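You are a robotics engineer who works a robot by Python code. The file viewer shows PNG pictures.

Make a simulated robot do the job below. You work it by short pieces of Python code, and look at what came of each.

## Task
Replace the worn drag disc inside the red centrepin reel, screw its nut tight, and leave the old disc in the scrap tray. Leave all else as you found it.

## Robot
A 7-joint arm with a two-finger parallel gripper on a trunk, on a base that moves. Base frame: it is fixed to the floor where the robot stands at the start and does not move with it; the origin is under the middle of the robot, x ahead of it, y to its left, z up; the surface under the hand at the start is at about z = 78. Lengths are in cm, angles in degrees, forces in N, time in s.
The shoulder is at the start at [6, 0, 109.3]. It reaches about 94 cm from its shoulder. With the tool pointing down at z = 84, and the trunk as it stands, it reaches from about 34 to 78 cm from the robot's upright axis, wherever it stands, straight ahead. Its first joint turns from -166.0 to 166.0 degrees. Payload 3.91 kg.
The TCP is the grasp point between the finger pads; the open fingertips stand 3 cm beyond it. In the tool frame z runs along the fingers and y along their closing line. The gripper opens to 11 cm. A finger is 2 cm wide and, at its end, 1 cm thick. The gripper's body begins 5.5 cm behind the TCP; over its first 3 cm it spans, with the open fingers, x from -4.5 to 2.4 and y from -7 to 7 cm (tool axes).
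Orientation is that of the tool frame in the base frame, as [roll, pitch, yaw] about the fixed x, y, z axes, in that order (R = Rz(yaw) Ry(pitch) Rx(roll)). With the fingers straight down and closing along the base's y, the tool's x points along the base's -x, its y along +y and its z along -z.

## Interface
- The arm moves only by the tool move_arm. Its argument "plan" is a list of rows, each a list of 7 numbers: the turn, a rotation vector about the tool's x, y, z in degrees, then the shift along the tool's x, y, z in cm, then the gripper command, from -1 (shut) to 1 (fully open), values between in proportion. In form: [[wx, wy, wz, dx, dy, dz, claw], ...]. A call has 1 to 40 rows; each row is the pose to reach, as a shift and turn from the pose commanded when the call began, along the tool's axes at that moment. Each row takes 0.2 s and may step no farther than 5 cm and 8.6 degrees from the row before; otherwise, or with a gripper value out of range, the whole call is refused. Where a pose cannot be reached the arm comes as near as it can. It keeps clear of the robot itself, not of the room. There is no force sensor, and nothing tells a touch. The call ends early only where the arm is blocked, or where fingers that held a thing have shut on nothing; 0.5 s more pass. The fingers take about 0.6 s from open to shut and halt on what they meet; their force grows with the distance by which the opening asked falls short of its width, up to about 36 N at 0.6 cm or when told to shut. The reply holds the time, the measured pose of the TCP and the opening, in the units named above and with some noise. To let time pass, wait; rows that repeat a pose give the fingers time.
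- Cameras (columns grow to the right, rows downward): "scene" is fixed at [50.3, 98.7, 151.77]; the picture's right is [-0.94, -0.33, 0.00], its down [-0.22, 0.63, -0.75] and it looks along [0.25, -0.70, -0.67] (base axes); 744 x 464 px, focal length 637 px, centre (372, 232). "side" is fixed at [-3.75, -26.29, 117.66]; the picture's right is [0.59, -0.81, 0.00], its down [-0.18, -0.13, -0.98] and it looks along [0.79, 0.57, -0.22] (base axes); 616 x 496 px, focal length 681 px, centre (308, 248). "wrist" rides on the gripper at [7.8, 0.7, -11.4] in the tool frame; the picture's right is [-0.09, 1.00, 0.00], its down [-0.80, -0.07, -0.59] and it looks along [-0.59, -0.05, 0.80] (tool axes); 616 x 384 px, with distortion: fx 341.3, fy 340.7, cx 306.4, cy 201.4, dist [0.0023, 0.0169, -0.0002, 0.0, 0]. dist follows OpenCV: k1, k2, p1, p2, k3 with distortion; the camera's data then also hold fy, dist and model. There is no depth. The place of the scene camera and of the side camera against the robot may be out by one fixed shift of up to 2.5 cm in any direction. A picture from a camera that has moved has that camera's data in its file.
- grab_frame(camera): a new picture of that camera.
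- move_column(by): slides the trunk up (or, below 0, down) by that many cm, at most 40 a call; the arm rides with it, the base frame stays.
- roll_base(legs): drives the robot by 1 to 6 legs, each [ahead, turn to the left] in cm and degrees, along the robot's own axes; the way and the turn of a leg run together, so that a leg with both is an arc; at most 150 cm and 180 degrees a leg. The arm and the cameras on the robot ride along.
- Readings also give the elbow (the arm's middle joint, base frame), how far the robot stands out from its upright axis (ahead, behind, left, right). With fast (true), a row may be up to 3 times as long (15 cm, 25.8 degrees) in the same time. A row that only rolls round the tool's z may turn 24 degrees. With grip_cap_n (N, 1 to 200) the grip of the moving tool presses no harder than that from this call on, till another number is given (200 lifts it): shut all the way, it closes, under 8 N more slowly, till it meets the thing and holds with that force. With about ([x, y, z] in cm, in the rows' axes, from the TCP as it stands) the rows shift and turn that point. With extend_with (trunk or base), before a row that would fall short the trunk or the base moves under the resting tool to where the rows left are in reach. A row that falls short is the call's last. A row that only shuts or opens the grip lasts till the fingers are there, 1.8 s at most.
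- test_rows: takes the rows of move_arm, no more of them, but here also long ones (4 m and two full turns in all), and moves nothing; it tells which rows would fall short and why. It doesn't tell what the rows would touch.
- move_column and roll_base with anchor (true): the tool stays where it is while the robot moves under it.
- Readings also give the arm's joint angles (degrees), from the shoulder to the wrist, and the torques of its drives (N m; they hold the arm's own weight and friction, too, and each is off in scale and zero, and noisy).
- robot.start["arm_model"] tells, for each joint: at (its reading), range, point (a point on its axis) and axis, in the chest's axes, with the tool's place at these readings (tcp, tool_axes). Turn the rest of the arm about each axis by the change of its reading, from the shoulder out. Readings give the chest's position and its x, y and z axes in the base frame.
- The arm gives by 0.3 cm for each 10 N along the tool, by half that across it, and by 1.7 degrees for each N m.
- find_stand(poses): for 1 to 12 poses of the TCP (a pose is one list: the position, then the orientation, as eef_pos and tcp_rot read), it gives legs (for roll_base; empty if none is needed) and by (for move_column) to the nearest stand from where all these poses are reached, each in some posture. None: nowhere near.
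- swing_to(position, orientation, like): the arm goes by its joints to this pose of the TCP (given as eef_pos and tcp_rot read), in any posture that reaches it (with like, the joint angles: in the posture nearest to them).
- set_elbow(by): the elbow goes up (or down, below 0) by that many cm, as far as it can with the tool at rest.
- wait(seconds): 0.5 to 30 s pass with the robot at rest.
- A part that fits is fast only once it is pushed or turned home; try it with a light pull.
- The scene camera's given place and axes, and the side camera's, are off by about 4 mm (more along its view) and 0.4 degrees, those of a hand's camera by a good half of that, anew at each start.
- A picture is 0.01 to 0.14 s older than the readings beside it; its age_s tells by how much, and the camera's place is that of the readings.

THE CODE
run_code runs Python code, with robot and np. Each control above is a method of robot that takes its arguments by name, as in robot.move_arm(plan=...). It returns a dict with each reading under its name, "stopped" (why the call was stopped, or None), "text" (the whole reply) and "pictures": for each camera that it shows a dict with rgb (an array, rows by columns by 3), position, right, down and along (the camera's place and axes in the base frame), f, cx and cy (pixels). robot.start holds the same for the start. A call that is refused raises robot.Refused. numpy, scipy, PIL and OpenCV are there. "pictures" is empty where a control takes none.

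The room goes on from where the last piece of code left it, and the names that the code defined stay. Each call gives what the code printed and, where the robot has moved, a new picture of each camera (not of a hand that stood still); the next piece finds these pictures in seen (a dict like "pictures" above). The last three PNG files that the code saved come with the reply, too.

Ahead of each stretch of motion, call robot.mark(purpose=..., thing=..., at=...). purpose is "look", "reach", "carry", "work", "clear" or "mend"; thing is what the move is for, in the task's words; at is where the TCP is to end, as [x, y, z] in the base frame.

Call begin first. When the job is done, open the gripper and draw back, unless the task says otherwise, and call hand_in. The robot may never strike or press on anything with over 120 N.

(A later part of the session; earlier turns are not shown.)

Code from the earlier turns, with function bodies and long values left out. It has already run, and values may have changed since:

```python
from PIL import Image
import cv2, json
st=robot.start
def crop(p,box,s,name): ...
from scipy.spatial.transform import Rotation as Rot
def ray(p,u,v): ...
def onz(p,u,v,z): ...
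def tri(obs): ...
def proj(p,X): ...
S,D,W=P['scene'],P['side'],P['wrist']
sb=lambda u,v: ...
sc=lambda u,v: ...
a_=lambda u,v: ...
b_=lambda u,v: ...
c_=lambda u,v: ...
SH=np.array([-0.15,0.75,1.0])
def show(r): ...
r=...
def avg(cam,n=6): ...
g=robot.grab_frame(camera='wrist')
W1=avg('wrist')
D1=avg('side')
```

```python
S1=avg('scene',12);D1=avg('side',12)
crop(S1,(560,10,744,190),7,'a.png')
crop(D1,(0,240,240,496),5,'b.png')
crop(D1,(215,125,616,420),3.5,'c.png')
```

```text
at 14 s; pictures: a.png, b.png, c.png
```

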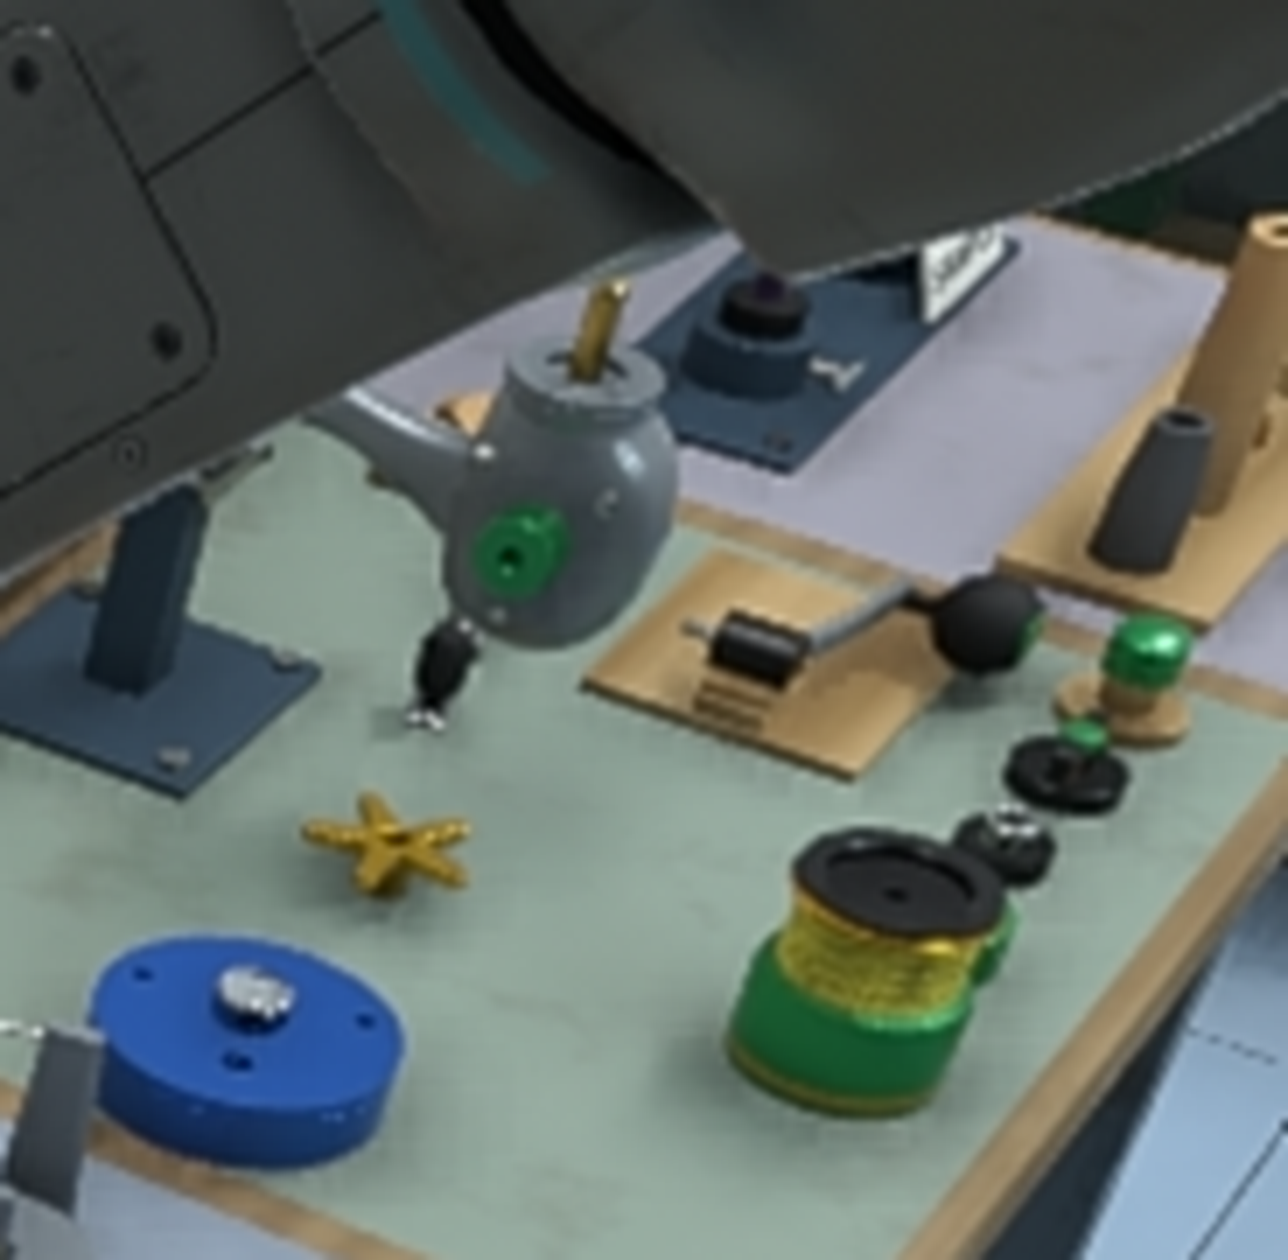

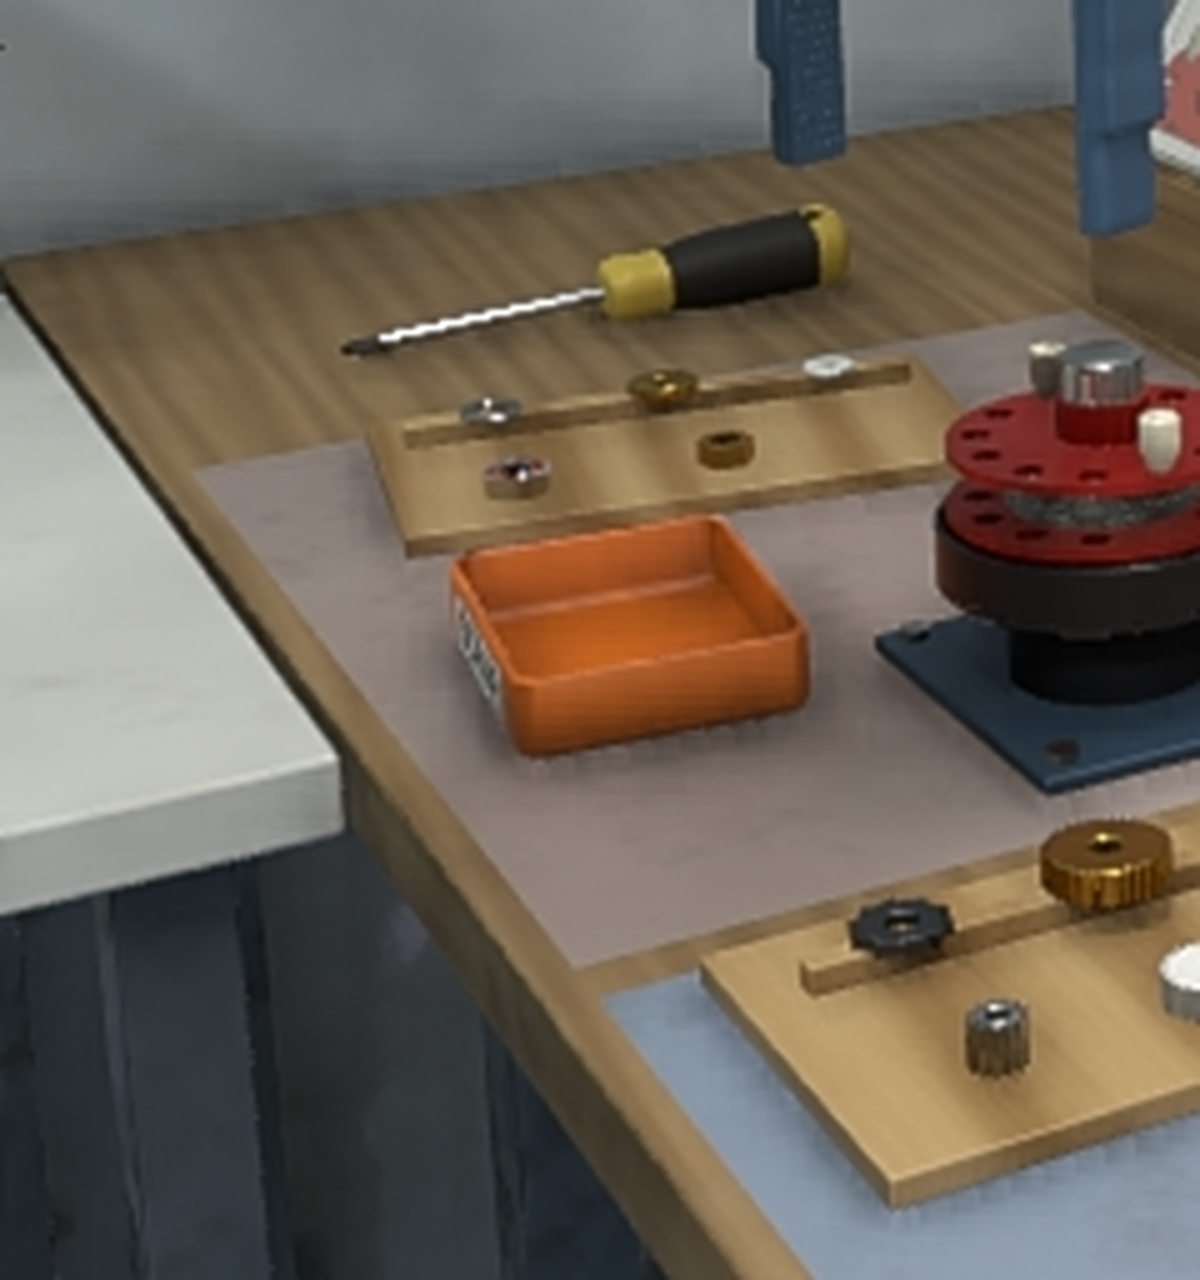

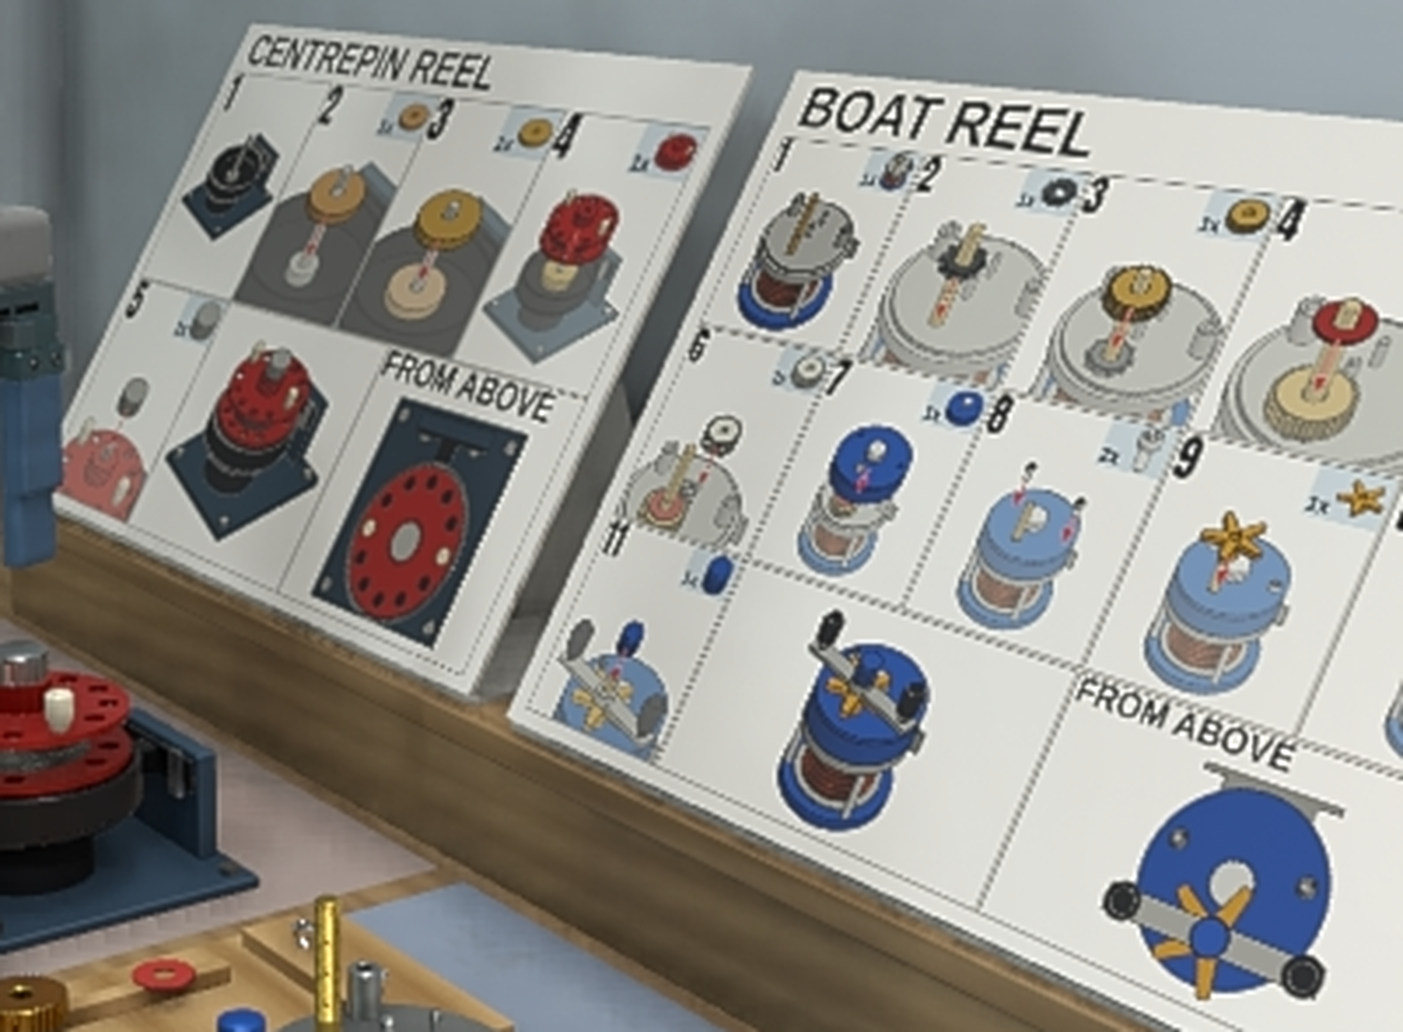

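```python
nv=np.array([.935,-.355,0]);tv=np.array([.355,.935,0])
def nt(X): return np.array([X@nv,X@tv,X[2]])
X,e=tri([(D1,67.5,391),(S1,499.5,456.6)]);print('side table corner',X+SH,e,nt(X+SH))
zt=X[2]
for uv in[(0,407),(0,298)]:
    Y=onz(D1,*uv,zt)+SH;print(Y,nt(Y))
Y=onz(S1,627,69,78)+SH;print('tan',Y,nt(Y))
print('robot',nt(np.array([13.7,47,0])))
crop(S,(580,20,700,120),9,'a.png')
crop(S1,(590,40,660,100),16,'b.png')
crop(S1,(640,320,744,464),7,'c.png')
```

```text
side table corner [48.69 54.99 77.65] [0.04, 0.04] [26.   68.7  77.65]
[40.21 57.93 77.65] [17.03 68.44 77.65]
[ 67.88 105.63  77.65] [ 25.97 122.86  77.65]
tan [ 39.06 -55.74  79.  ] [ 56.31 -38.25  79.  ]
robot [-3.88 48.81  0.  ]
at 14 s; pictures: a.png, b.png, c.png
```

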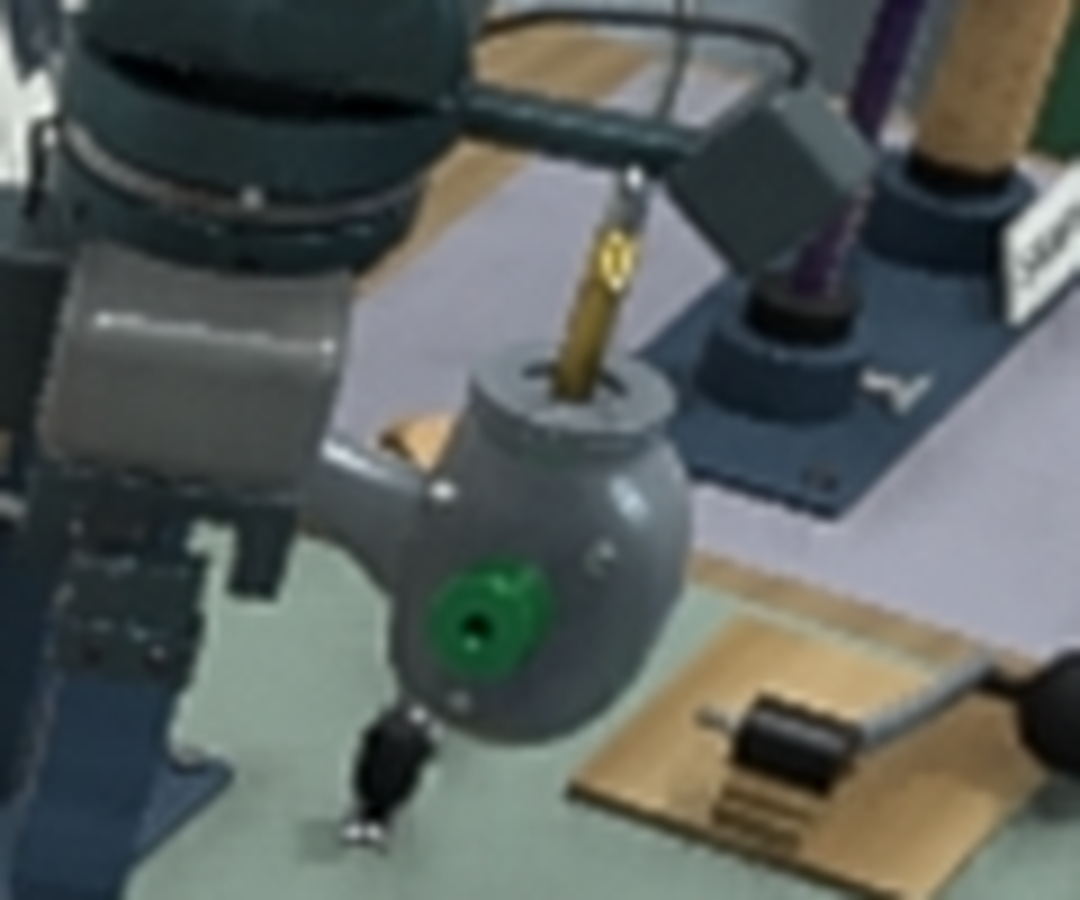

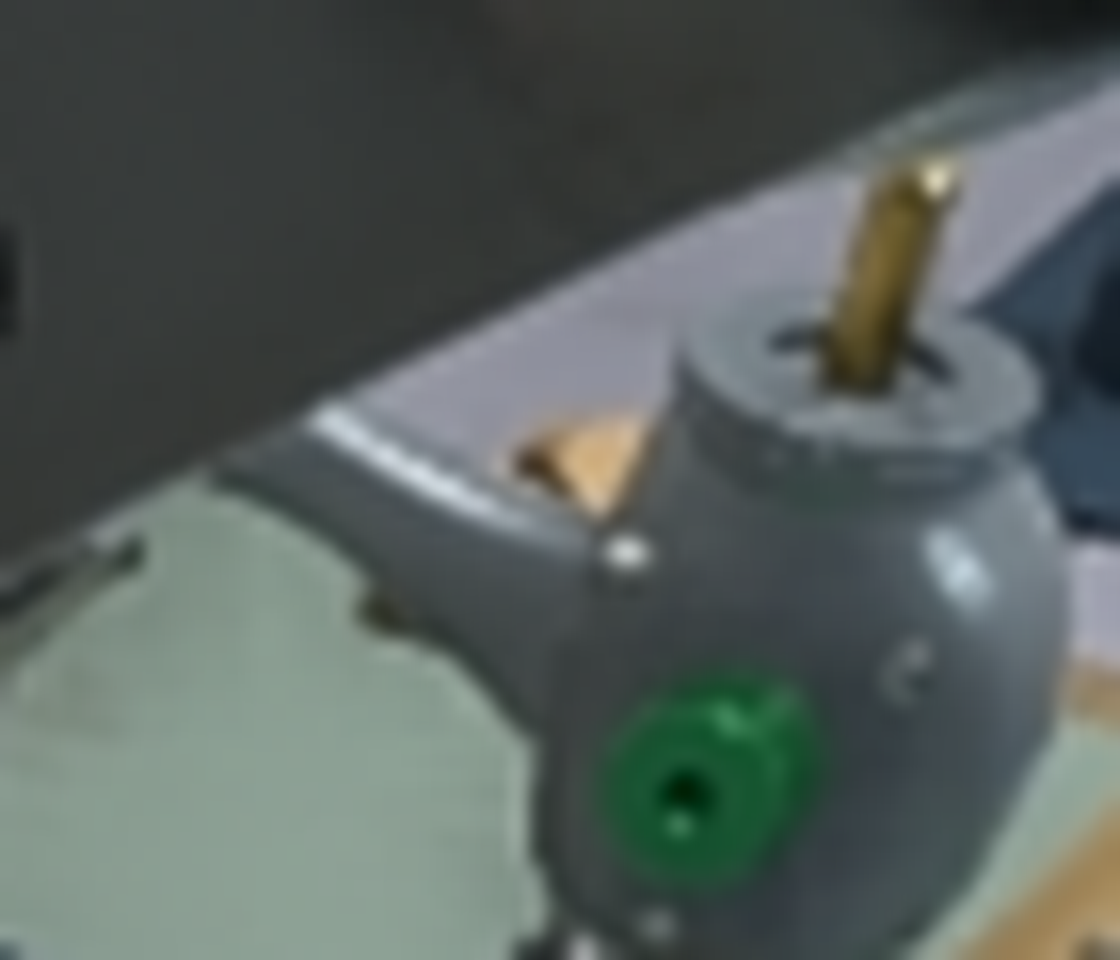

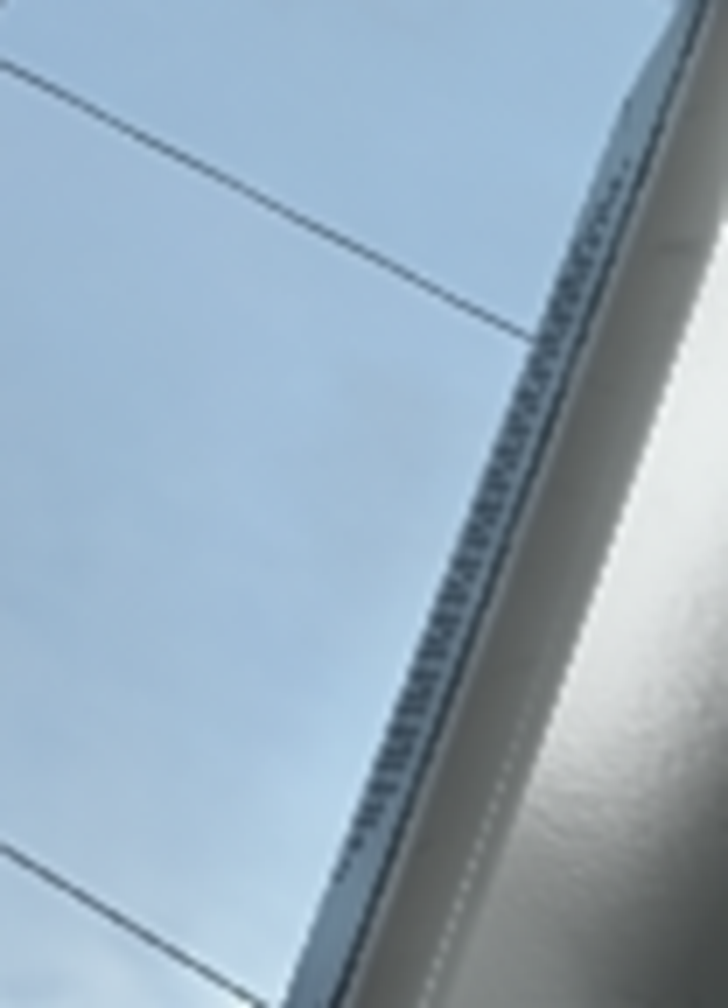

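```python
def grid(p,box,s,name,step=10,draw=None):
    rgb=p['rgb'] if isinstance(p,dict) else p
    im=np.array(Image.fromarray(rgb).crop(box).resize(((box[2]-box[0])*s,(box[3]-box[1])*s),Image.BICUBIC))
    if draw:
        for pts,col in draw:
            q=(np.atleast_2d(pts)-box[:2]+.5)*s-.5
            for a in q: cv2.circle(im,(int(round(a[0])),int(round(a[1]))),1,col,-1)
    Image.fromarray(im).save(name)
def un(box,s): return lambda u,v:(box[0]+(u+.5)/s-.5,box[1]+(v+.5)/s-.5)
def circ(c,r,n=60):
    a=np.linspace(0,2*np.pi,n,endpoint=False);return np.array(c)+r*np.stack([np.cos(a),np.sin(a),0*a],1)
grid(D1,(170,298,295,402),10,'a.png')
grid(S1,(338,270,463,384),10,'b.png')
```

```text
at 14 s; pictures: a.png, b.png
```

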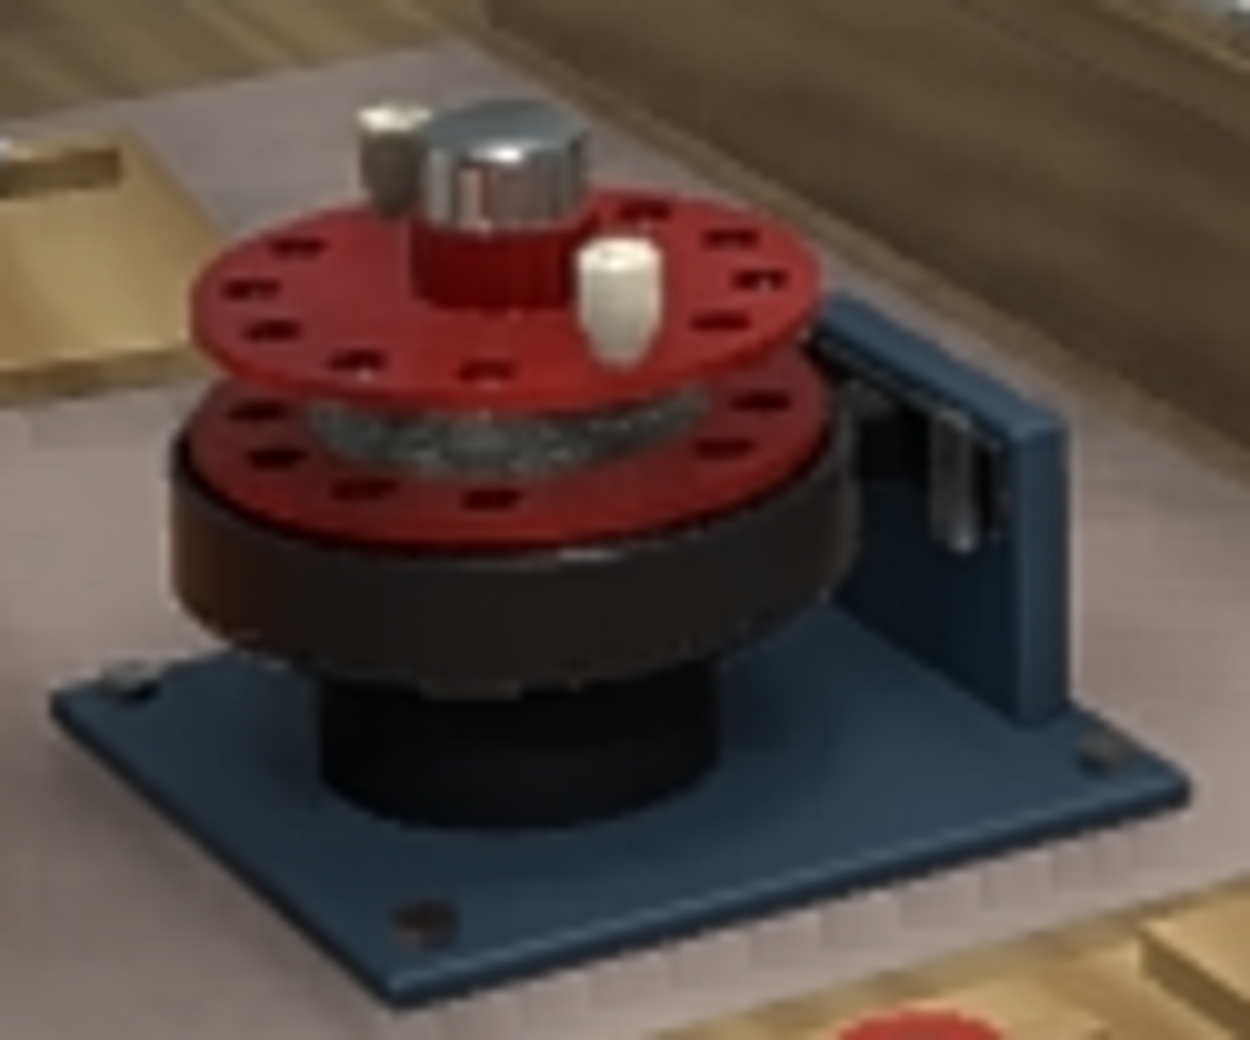

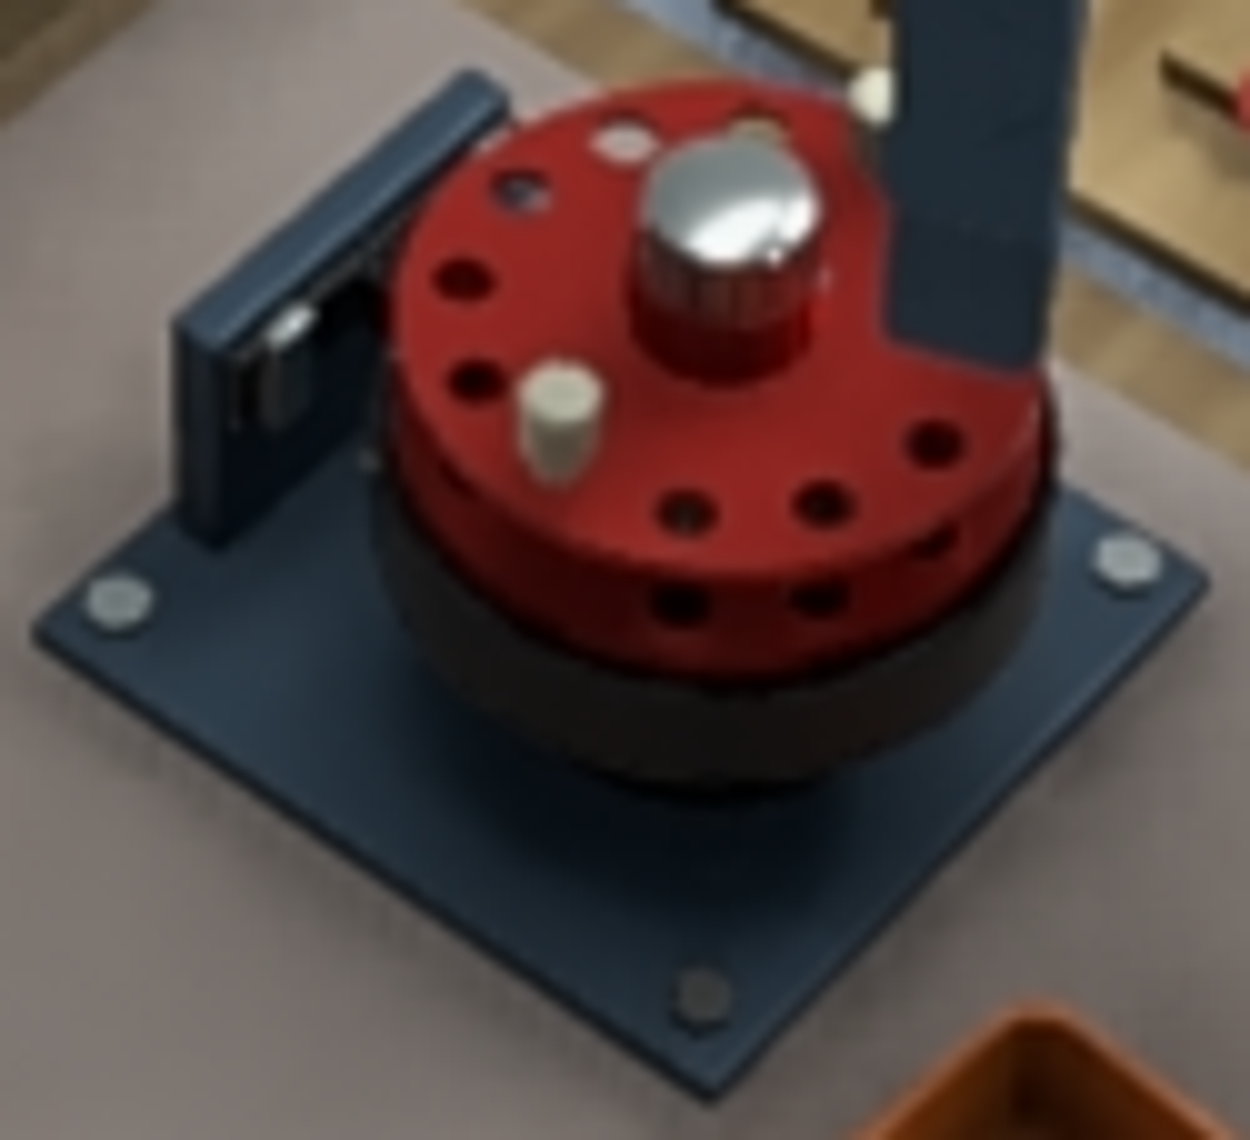

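```python
def Rof(r): return Rot.from_euler('xyz',r['tcp_rot'],degrees=True)
def Rdown(yaw): return Rot.from_euler('xyz',[180,0,yaw],degrees=True)
class C: pass
C.p=np.array(r['eef_pos']);C.R=Rof(r);C.yaw=179.1;C.gap=11.0;C.r=r
LOG=[]
r1=r
def claw(g): return float(np.clip(g/5.5-1,-1,1))
def send(poses,quiet=False,**kw):
    # poses: list of (p,R,gap)
    rows=[]
    for p,R,g in poses:
        rows.append([*map(float,(C.R.inv()*R).as_rotvec(degrees=True)),*map(float,C.R.inv().apply(np.array(p)-C.p)),claw(g)])
    r=robot.move_arm(plan=rows,**kw)
    C.p=np.array(poses[-1][0],float);C.R=poses[-1][1];C.gap=poses[-1][2];C.r=r
    e=np.array(r['eef_pos'])-C.p;er=(Rof(r)*C.R.inv()).as_rotvec(degrees=True)
    LOG.append((C.p.copy(),C.R,C.gap,{k:v for k,v in r.items() if k!='pictures'}))
    if not quiet: print('t',r['clock'],'stop',r['stopped'],'pos',r['eef_pos'],'err',e,'rerr',er,'gap',r['finger_gap'],'\n   q',r['joint angles'],'tq',r['joint torques'])
    if r['stopped']: print(r['text'])
    return r
def seg(p0,y0,g0,p1,y1,g1,step=3.,ystep=8.3,n=None):
    p0=np.array(p0,float);p1=np.array(p1,float)
    n=n or max(1,int(np.ceil(max(np.linalg.norm(p1-p0)/step,abs(y1-y0)/ystep)-1e-9)))
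    return [(p0+(p1-p0)*k/n,Rdown(y0+(y1-y0)*k/n),g0+(g1-g0)*k/n) for k in range(1,n+1)]
def go(*wps,**kw):
    # wps: dict(p,yaw,gap,step,ystep,n)
    p,y,g=C.p,C.yaw,C.gap;poses=[]
    for w in wps:
        p1=np.array(w.get('p',p),float)+np.array(w.get('d',[0,0,0]));y1=w.get('yaw',y);g1=w.get('gap',g)
        poses+=seg(p,y,g,p1,y1,g1,w.get('step',3.),w.get('ystep',8.3),w.get('n'));p,y,g=p1,y1,g1
    r=send(poses,**kw);C.yaw=y;return r
robot.mark(purpose='reach',thing='nut of the red centrepin reel',at=[65.3,40.6,92.5])
try:
    r=go(dict(p=[65.3,40.6,92.5],yaw=-5,gap=3.6,ystep=17))
except robot.Refused as e:
    print('refused',e)
    r=go(dict(p=[65.3,40.6,92.5],yaw=-5,gap=3.6))
r2=r;W2=avg('wrist');D2=avg('side');S2=avg('scene')
grid(W2,(190,20,420,250),5,'a.png')
grid(D2,(180,270,265,360),12,'b.png')
grid(S2,(370,245,455,345),12,'c.png')
```

```text
refused row 1 steps farther than a row can; nothing moved
t 19.2 stop None pos [65.38, 40.47, 92.49] err [ 0.08 -0.13 -0.01] rerr [ 0.3  -0.03 -0.2 ] gap 3.61 
   q [46.8, 55.2, -60.4, 102.4, 56.7, 59.0, 128.9] tq [-0.66, -18.24, -8.22, -3.62, -0.11, -0.06, 0.01]
at 19 s; pictures: scene, wrist, side, a.png, b.png, c.png
```

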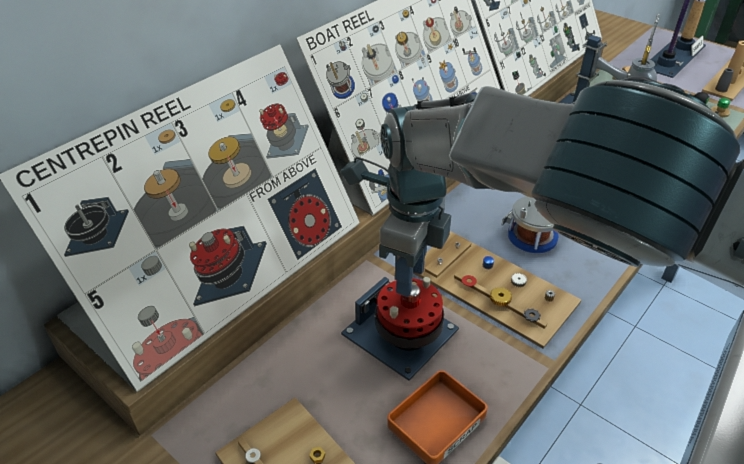

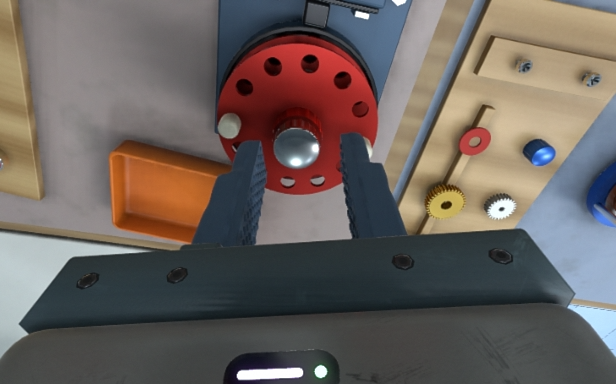

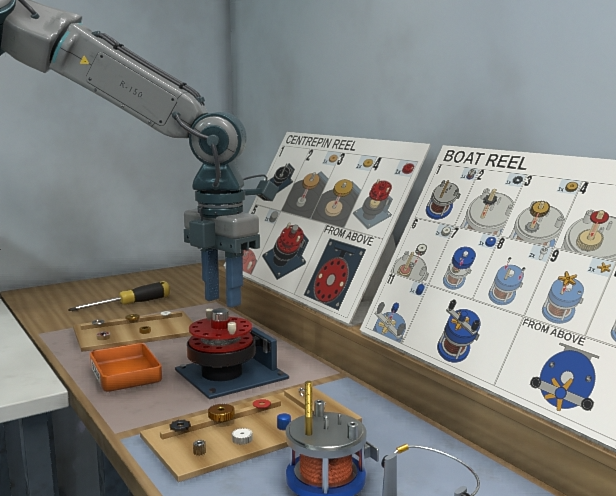

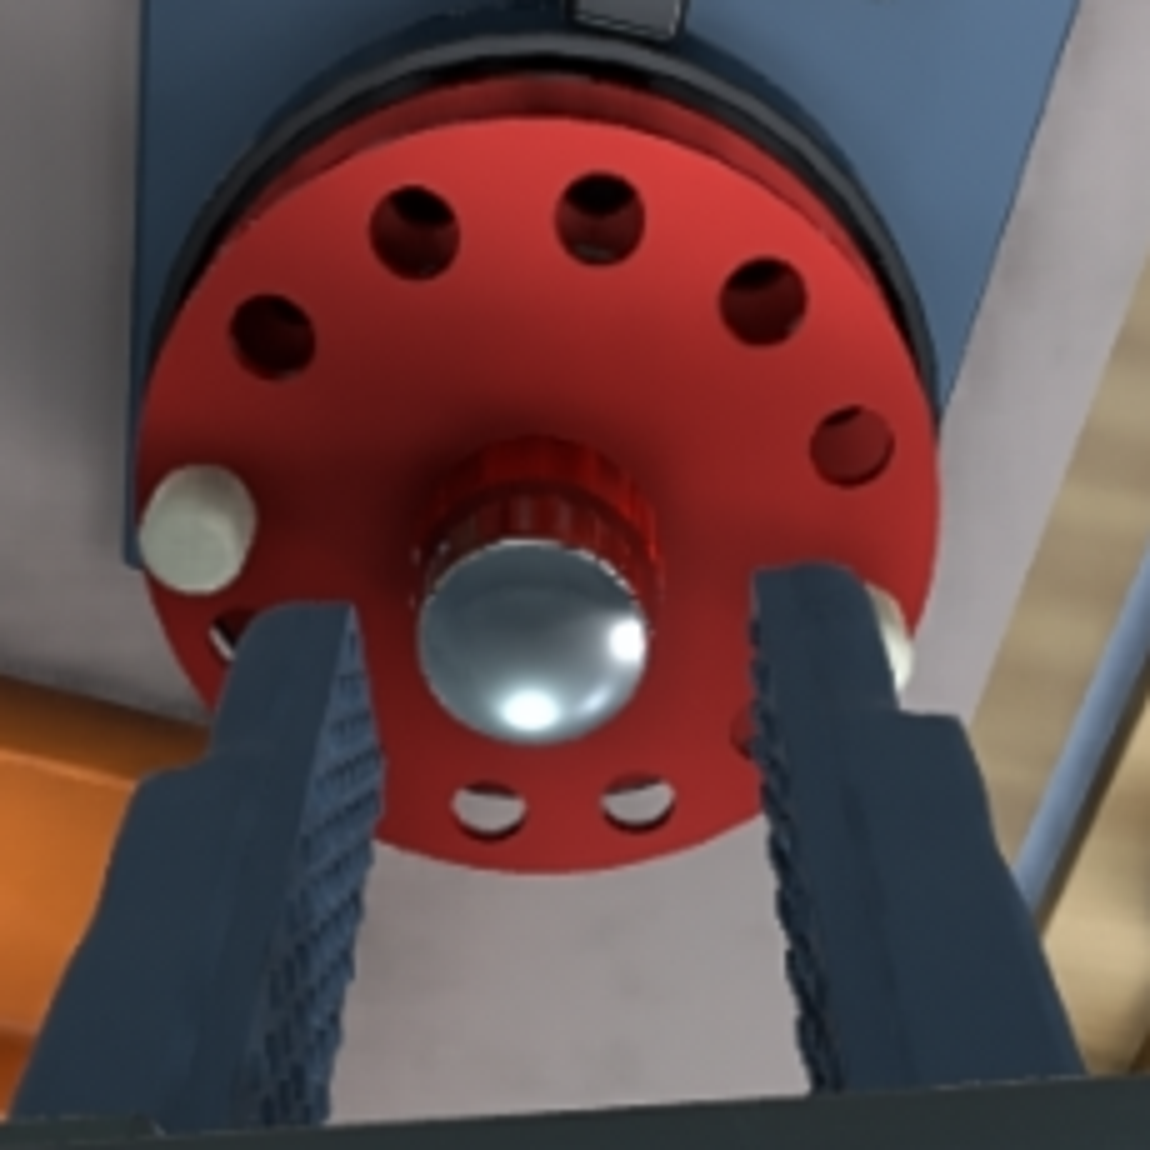

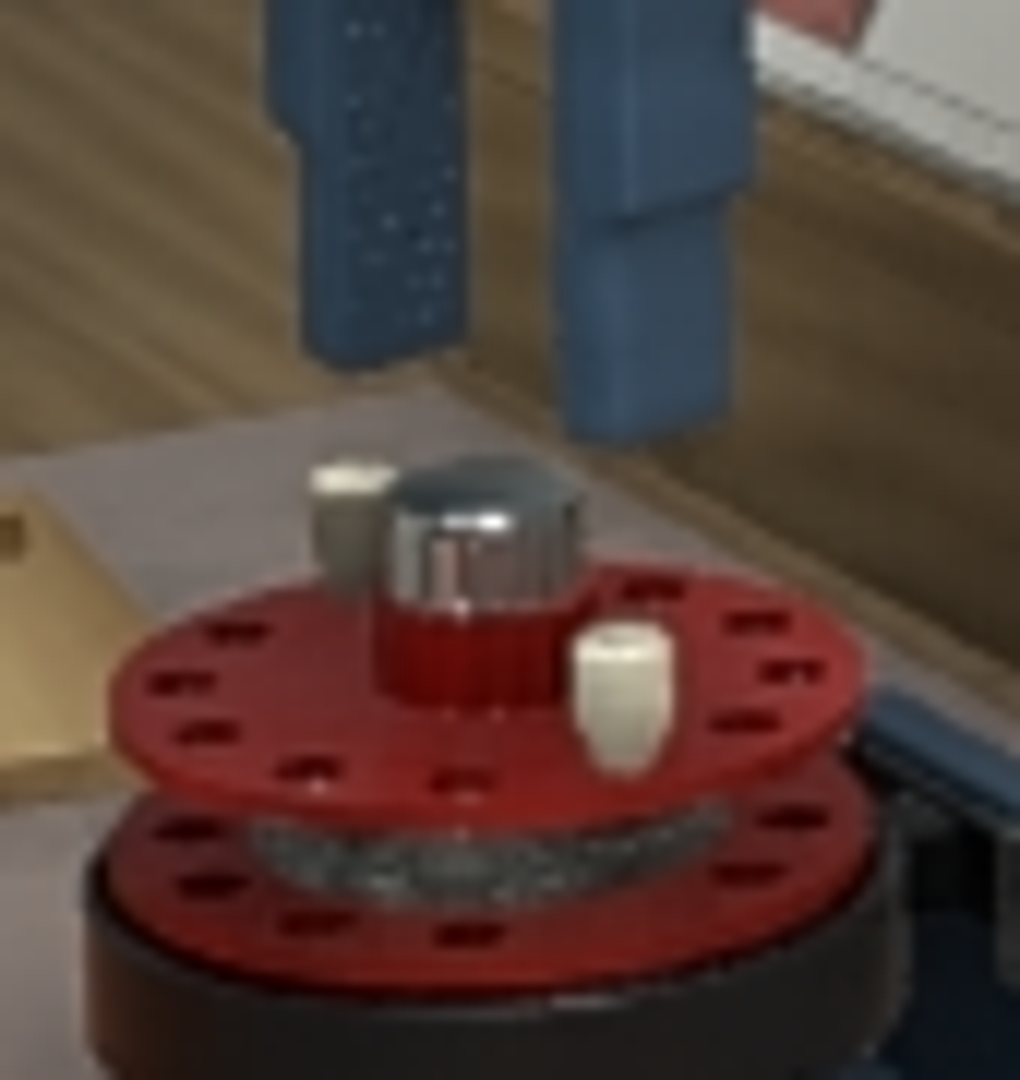

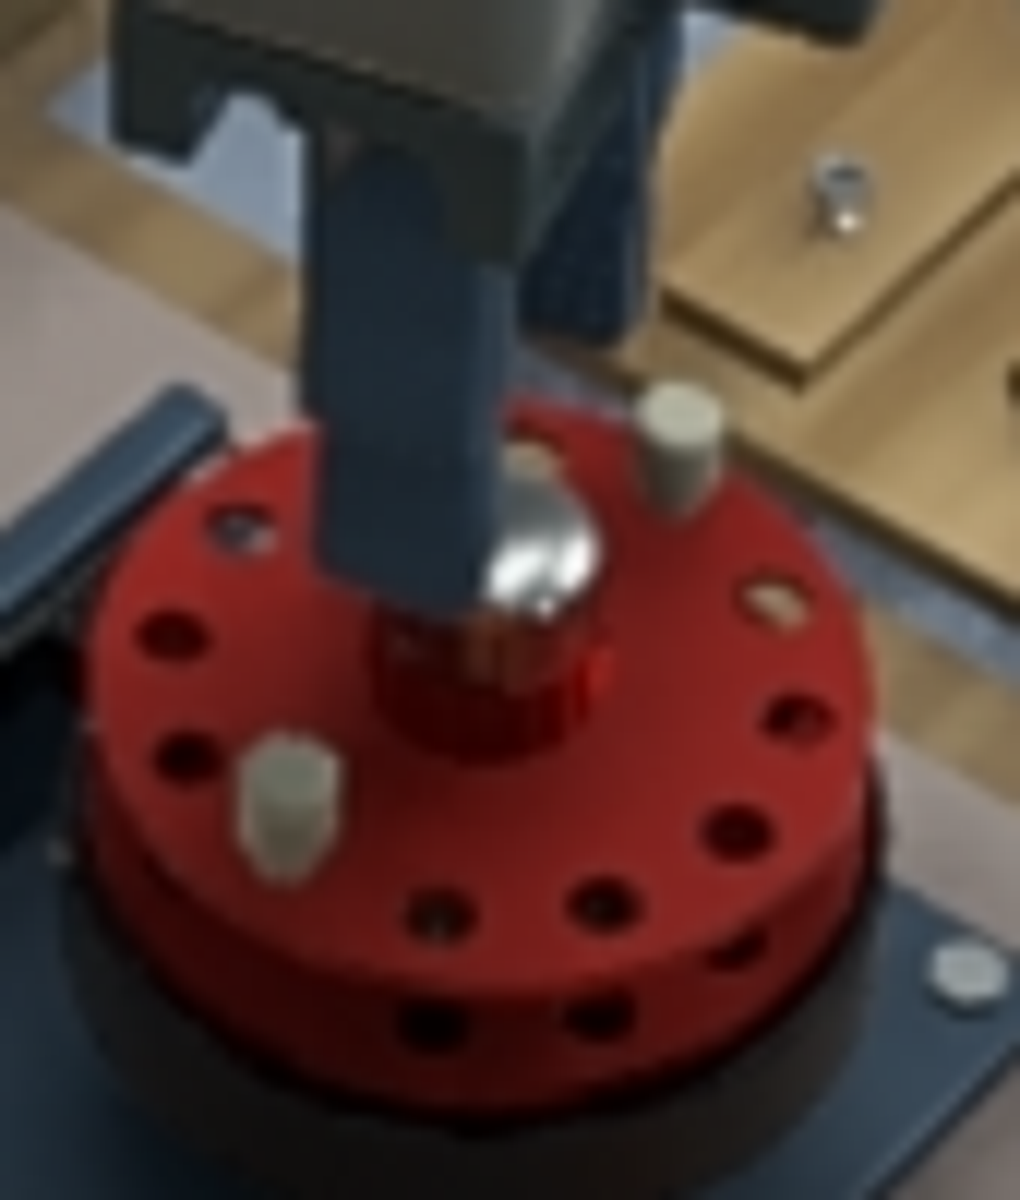

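```python
print(r2['elbow'],r2['chest position'])
grid(W2,(410,45,616,235),6,'a.png')
grid(W1,(35,0,175,150),7,'b.png')
grid(S2,(425,232,565,332),9,'c.png')
for Wk,rk in((W,st),(W1,r1),(W2,r2)):
    R=Rof(rk);print(R.inv().apply(Wk['position']-np.array(rk['eef_pos'])),np.round(R.inv().apply(np.array([Wk['right'],Wk['down'],Wk['along']])),4).tolist())
```

```text
[45.49, 64.53, 129.26] [13.67, 46.94, 109.13]
[  7.66   0.68 -11.29] [[-0.0875, 0.9961, 0.0016], [-0.8009, -0.0694, -0.5947], [-0.5924, -0.0534, 0.8039]]
[  7.72   0.4  -11.35] [[-0.0876, 0.9962, -0.0002], [-0.8008, -0.0706, -0.5945], [-0.5923, -0.0519, 0.804]]
[  7.85   0.7  -11.21] [[-0.0884, 0.9961, -0.002], [-0.8001, -0.0722, -0.5956], [-0.5934, -0.051, 0.8033]]
at 19 s; pictures: a.png, b.png, c.png
```

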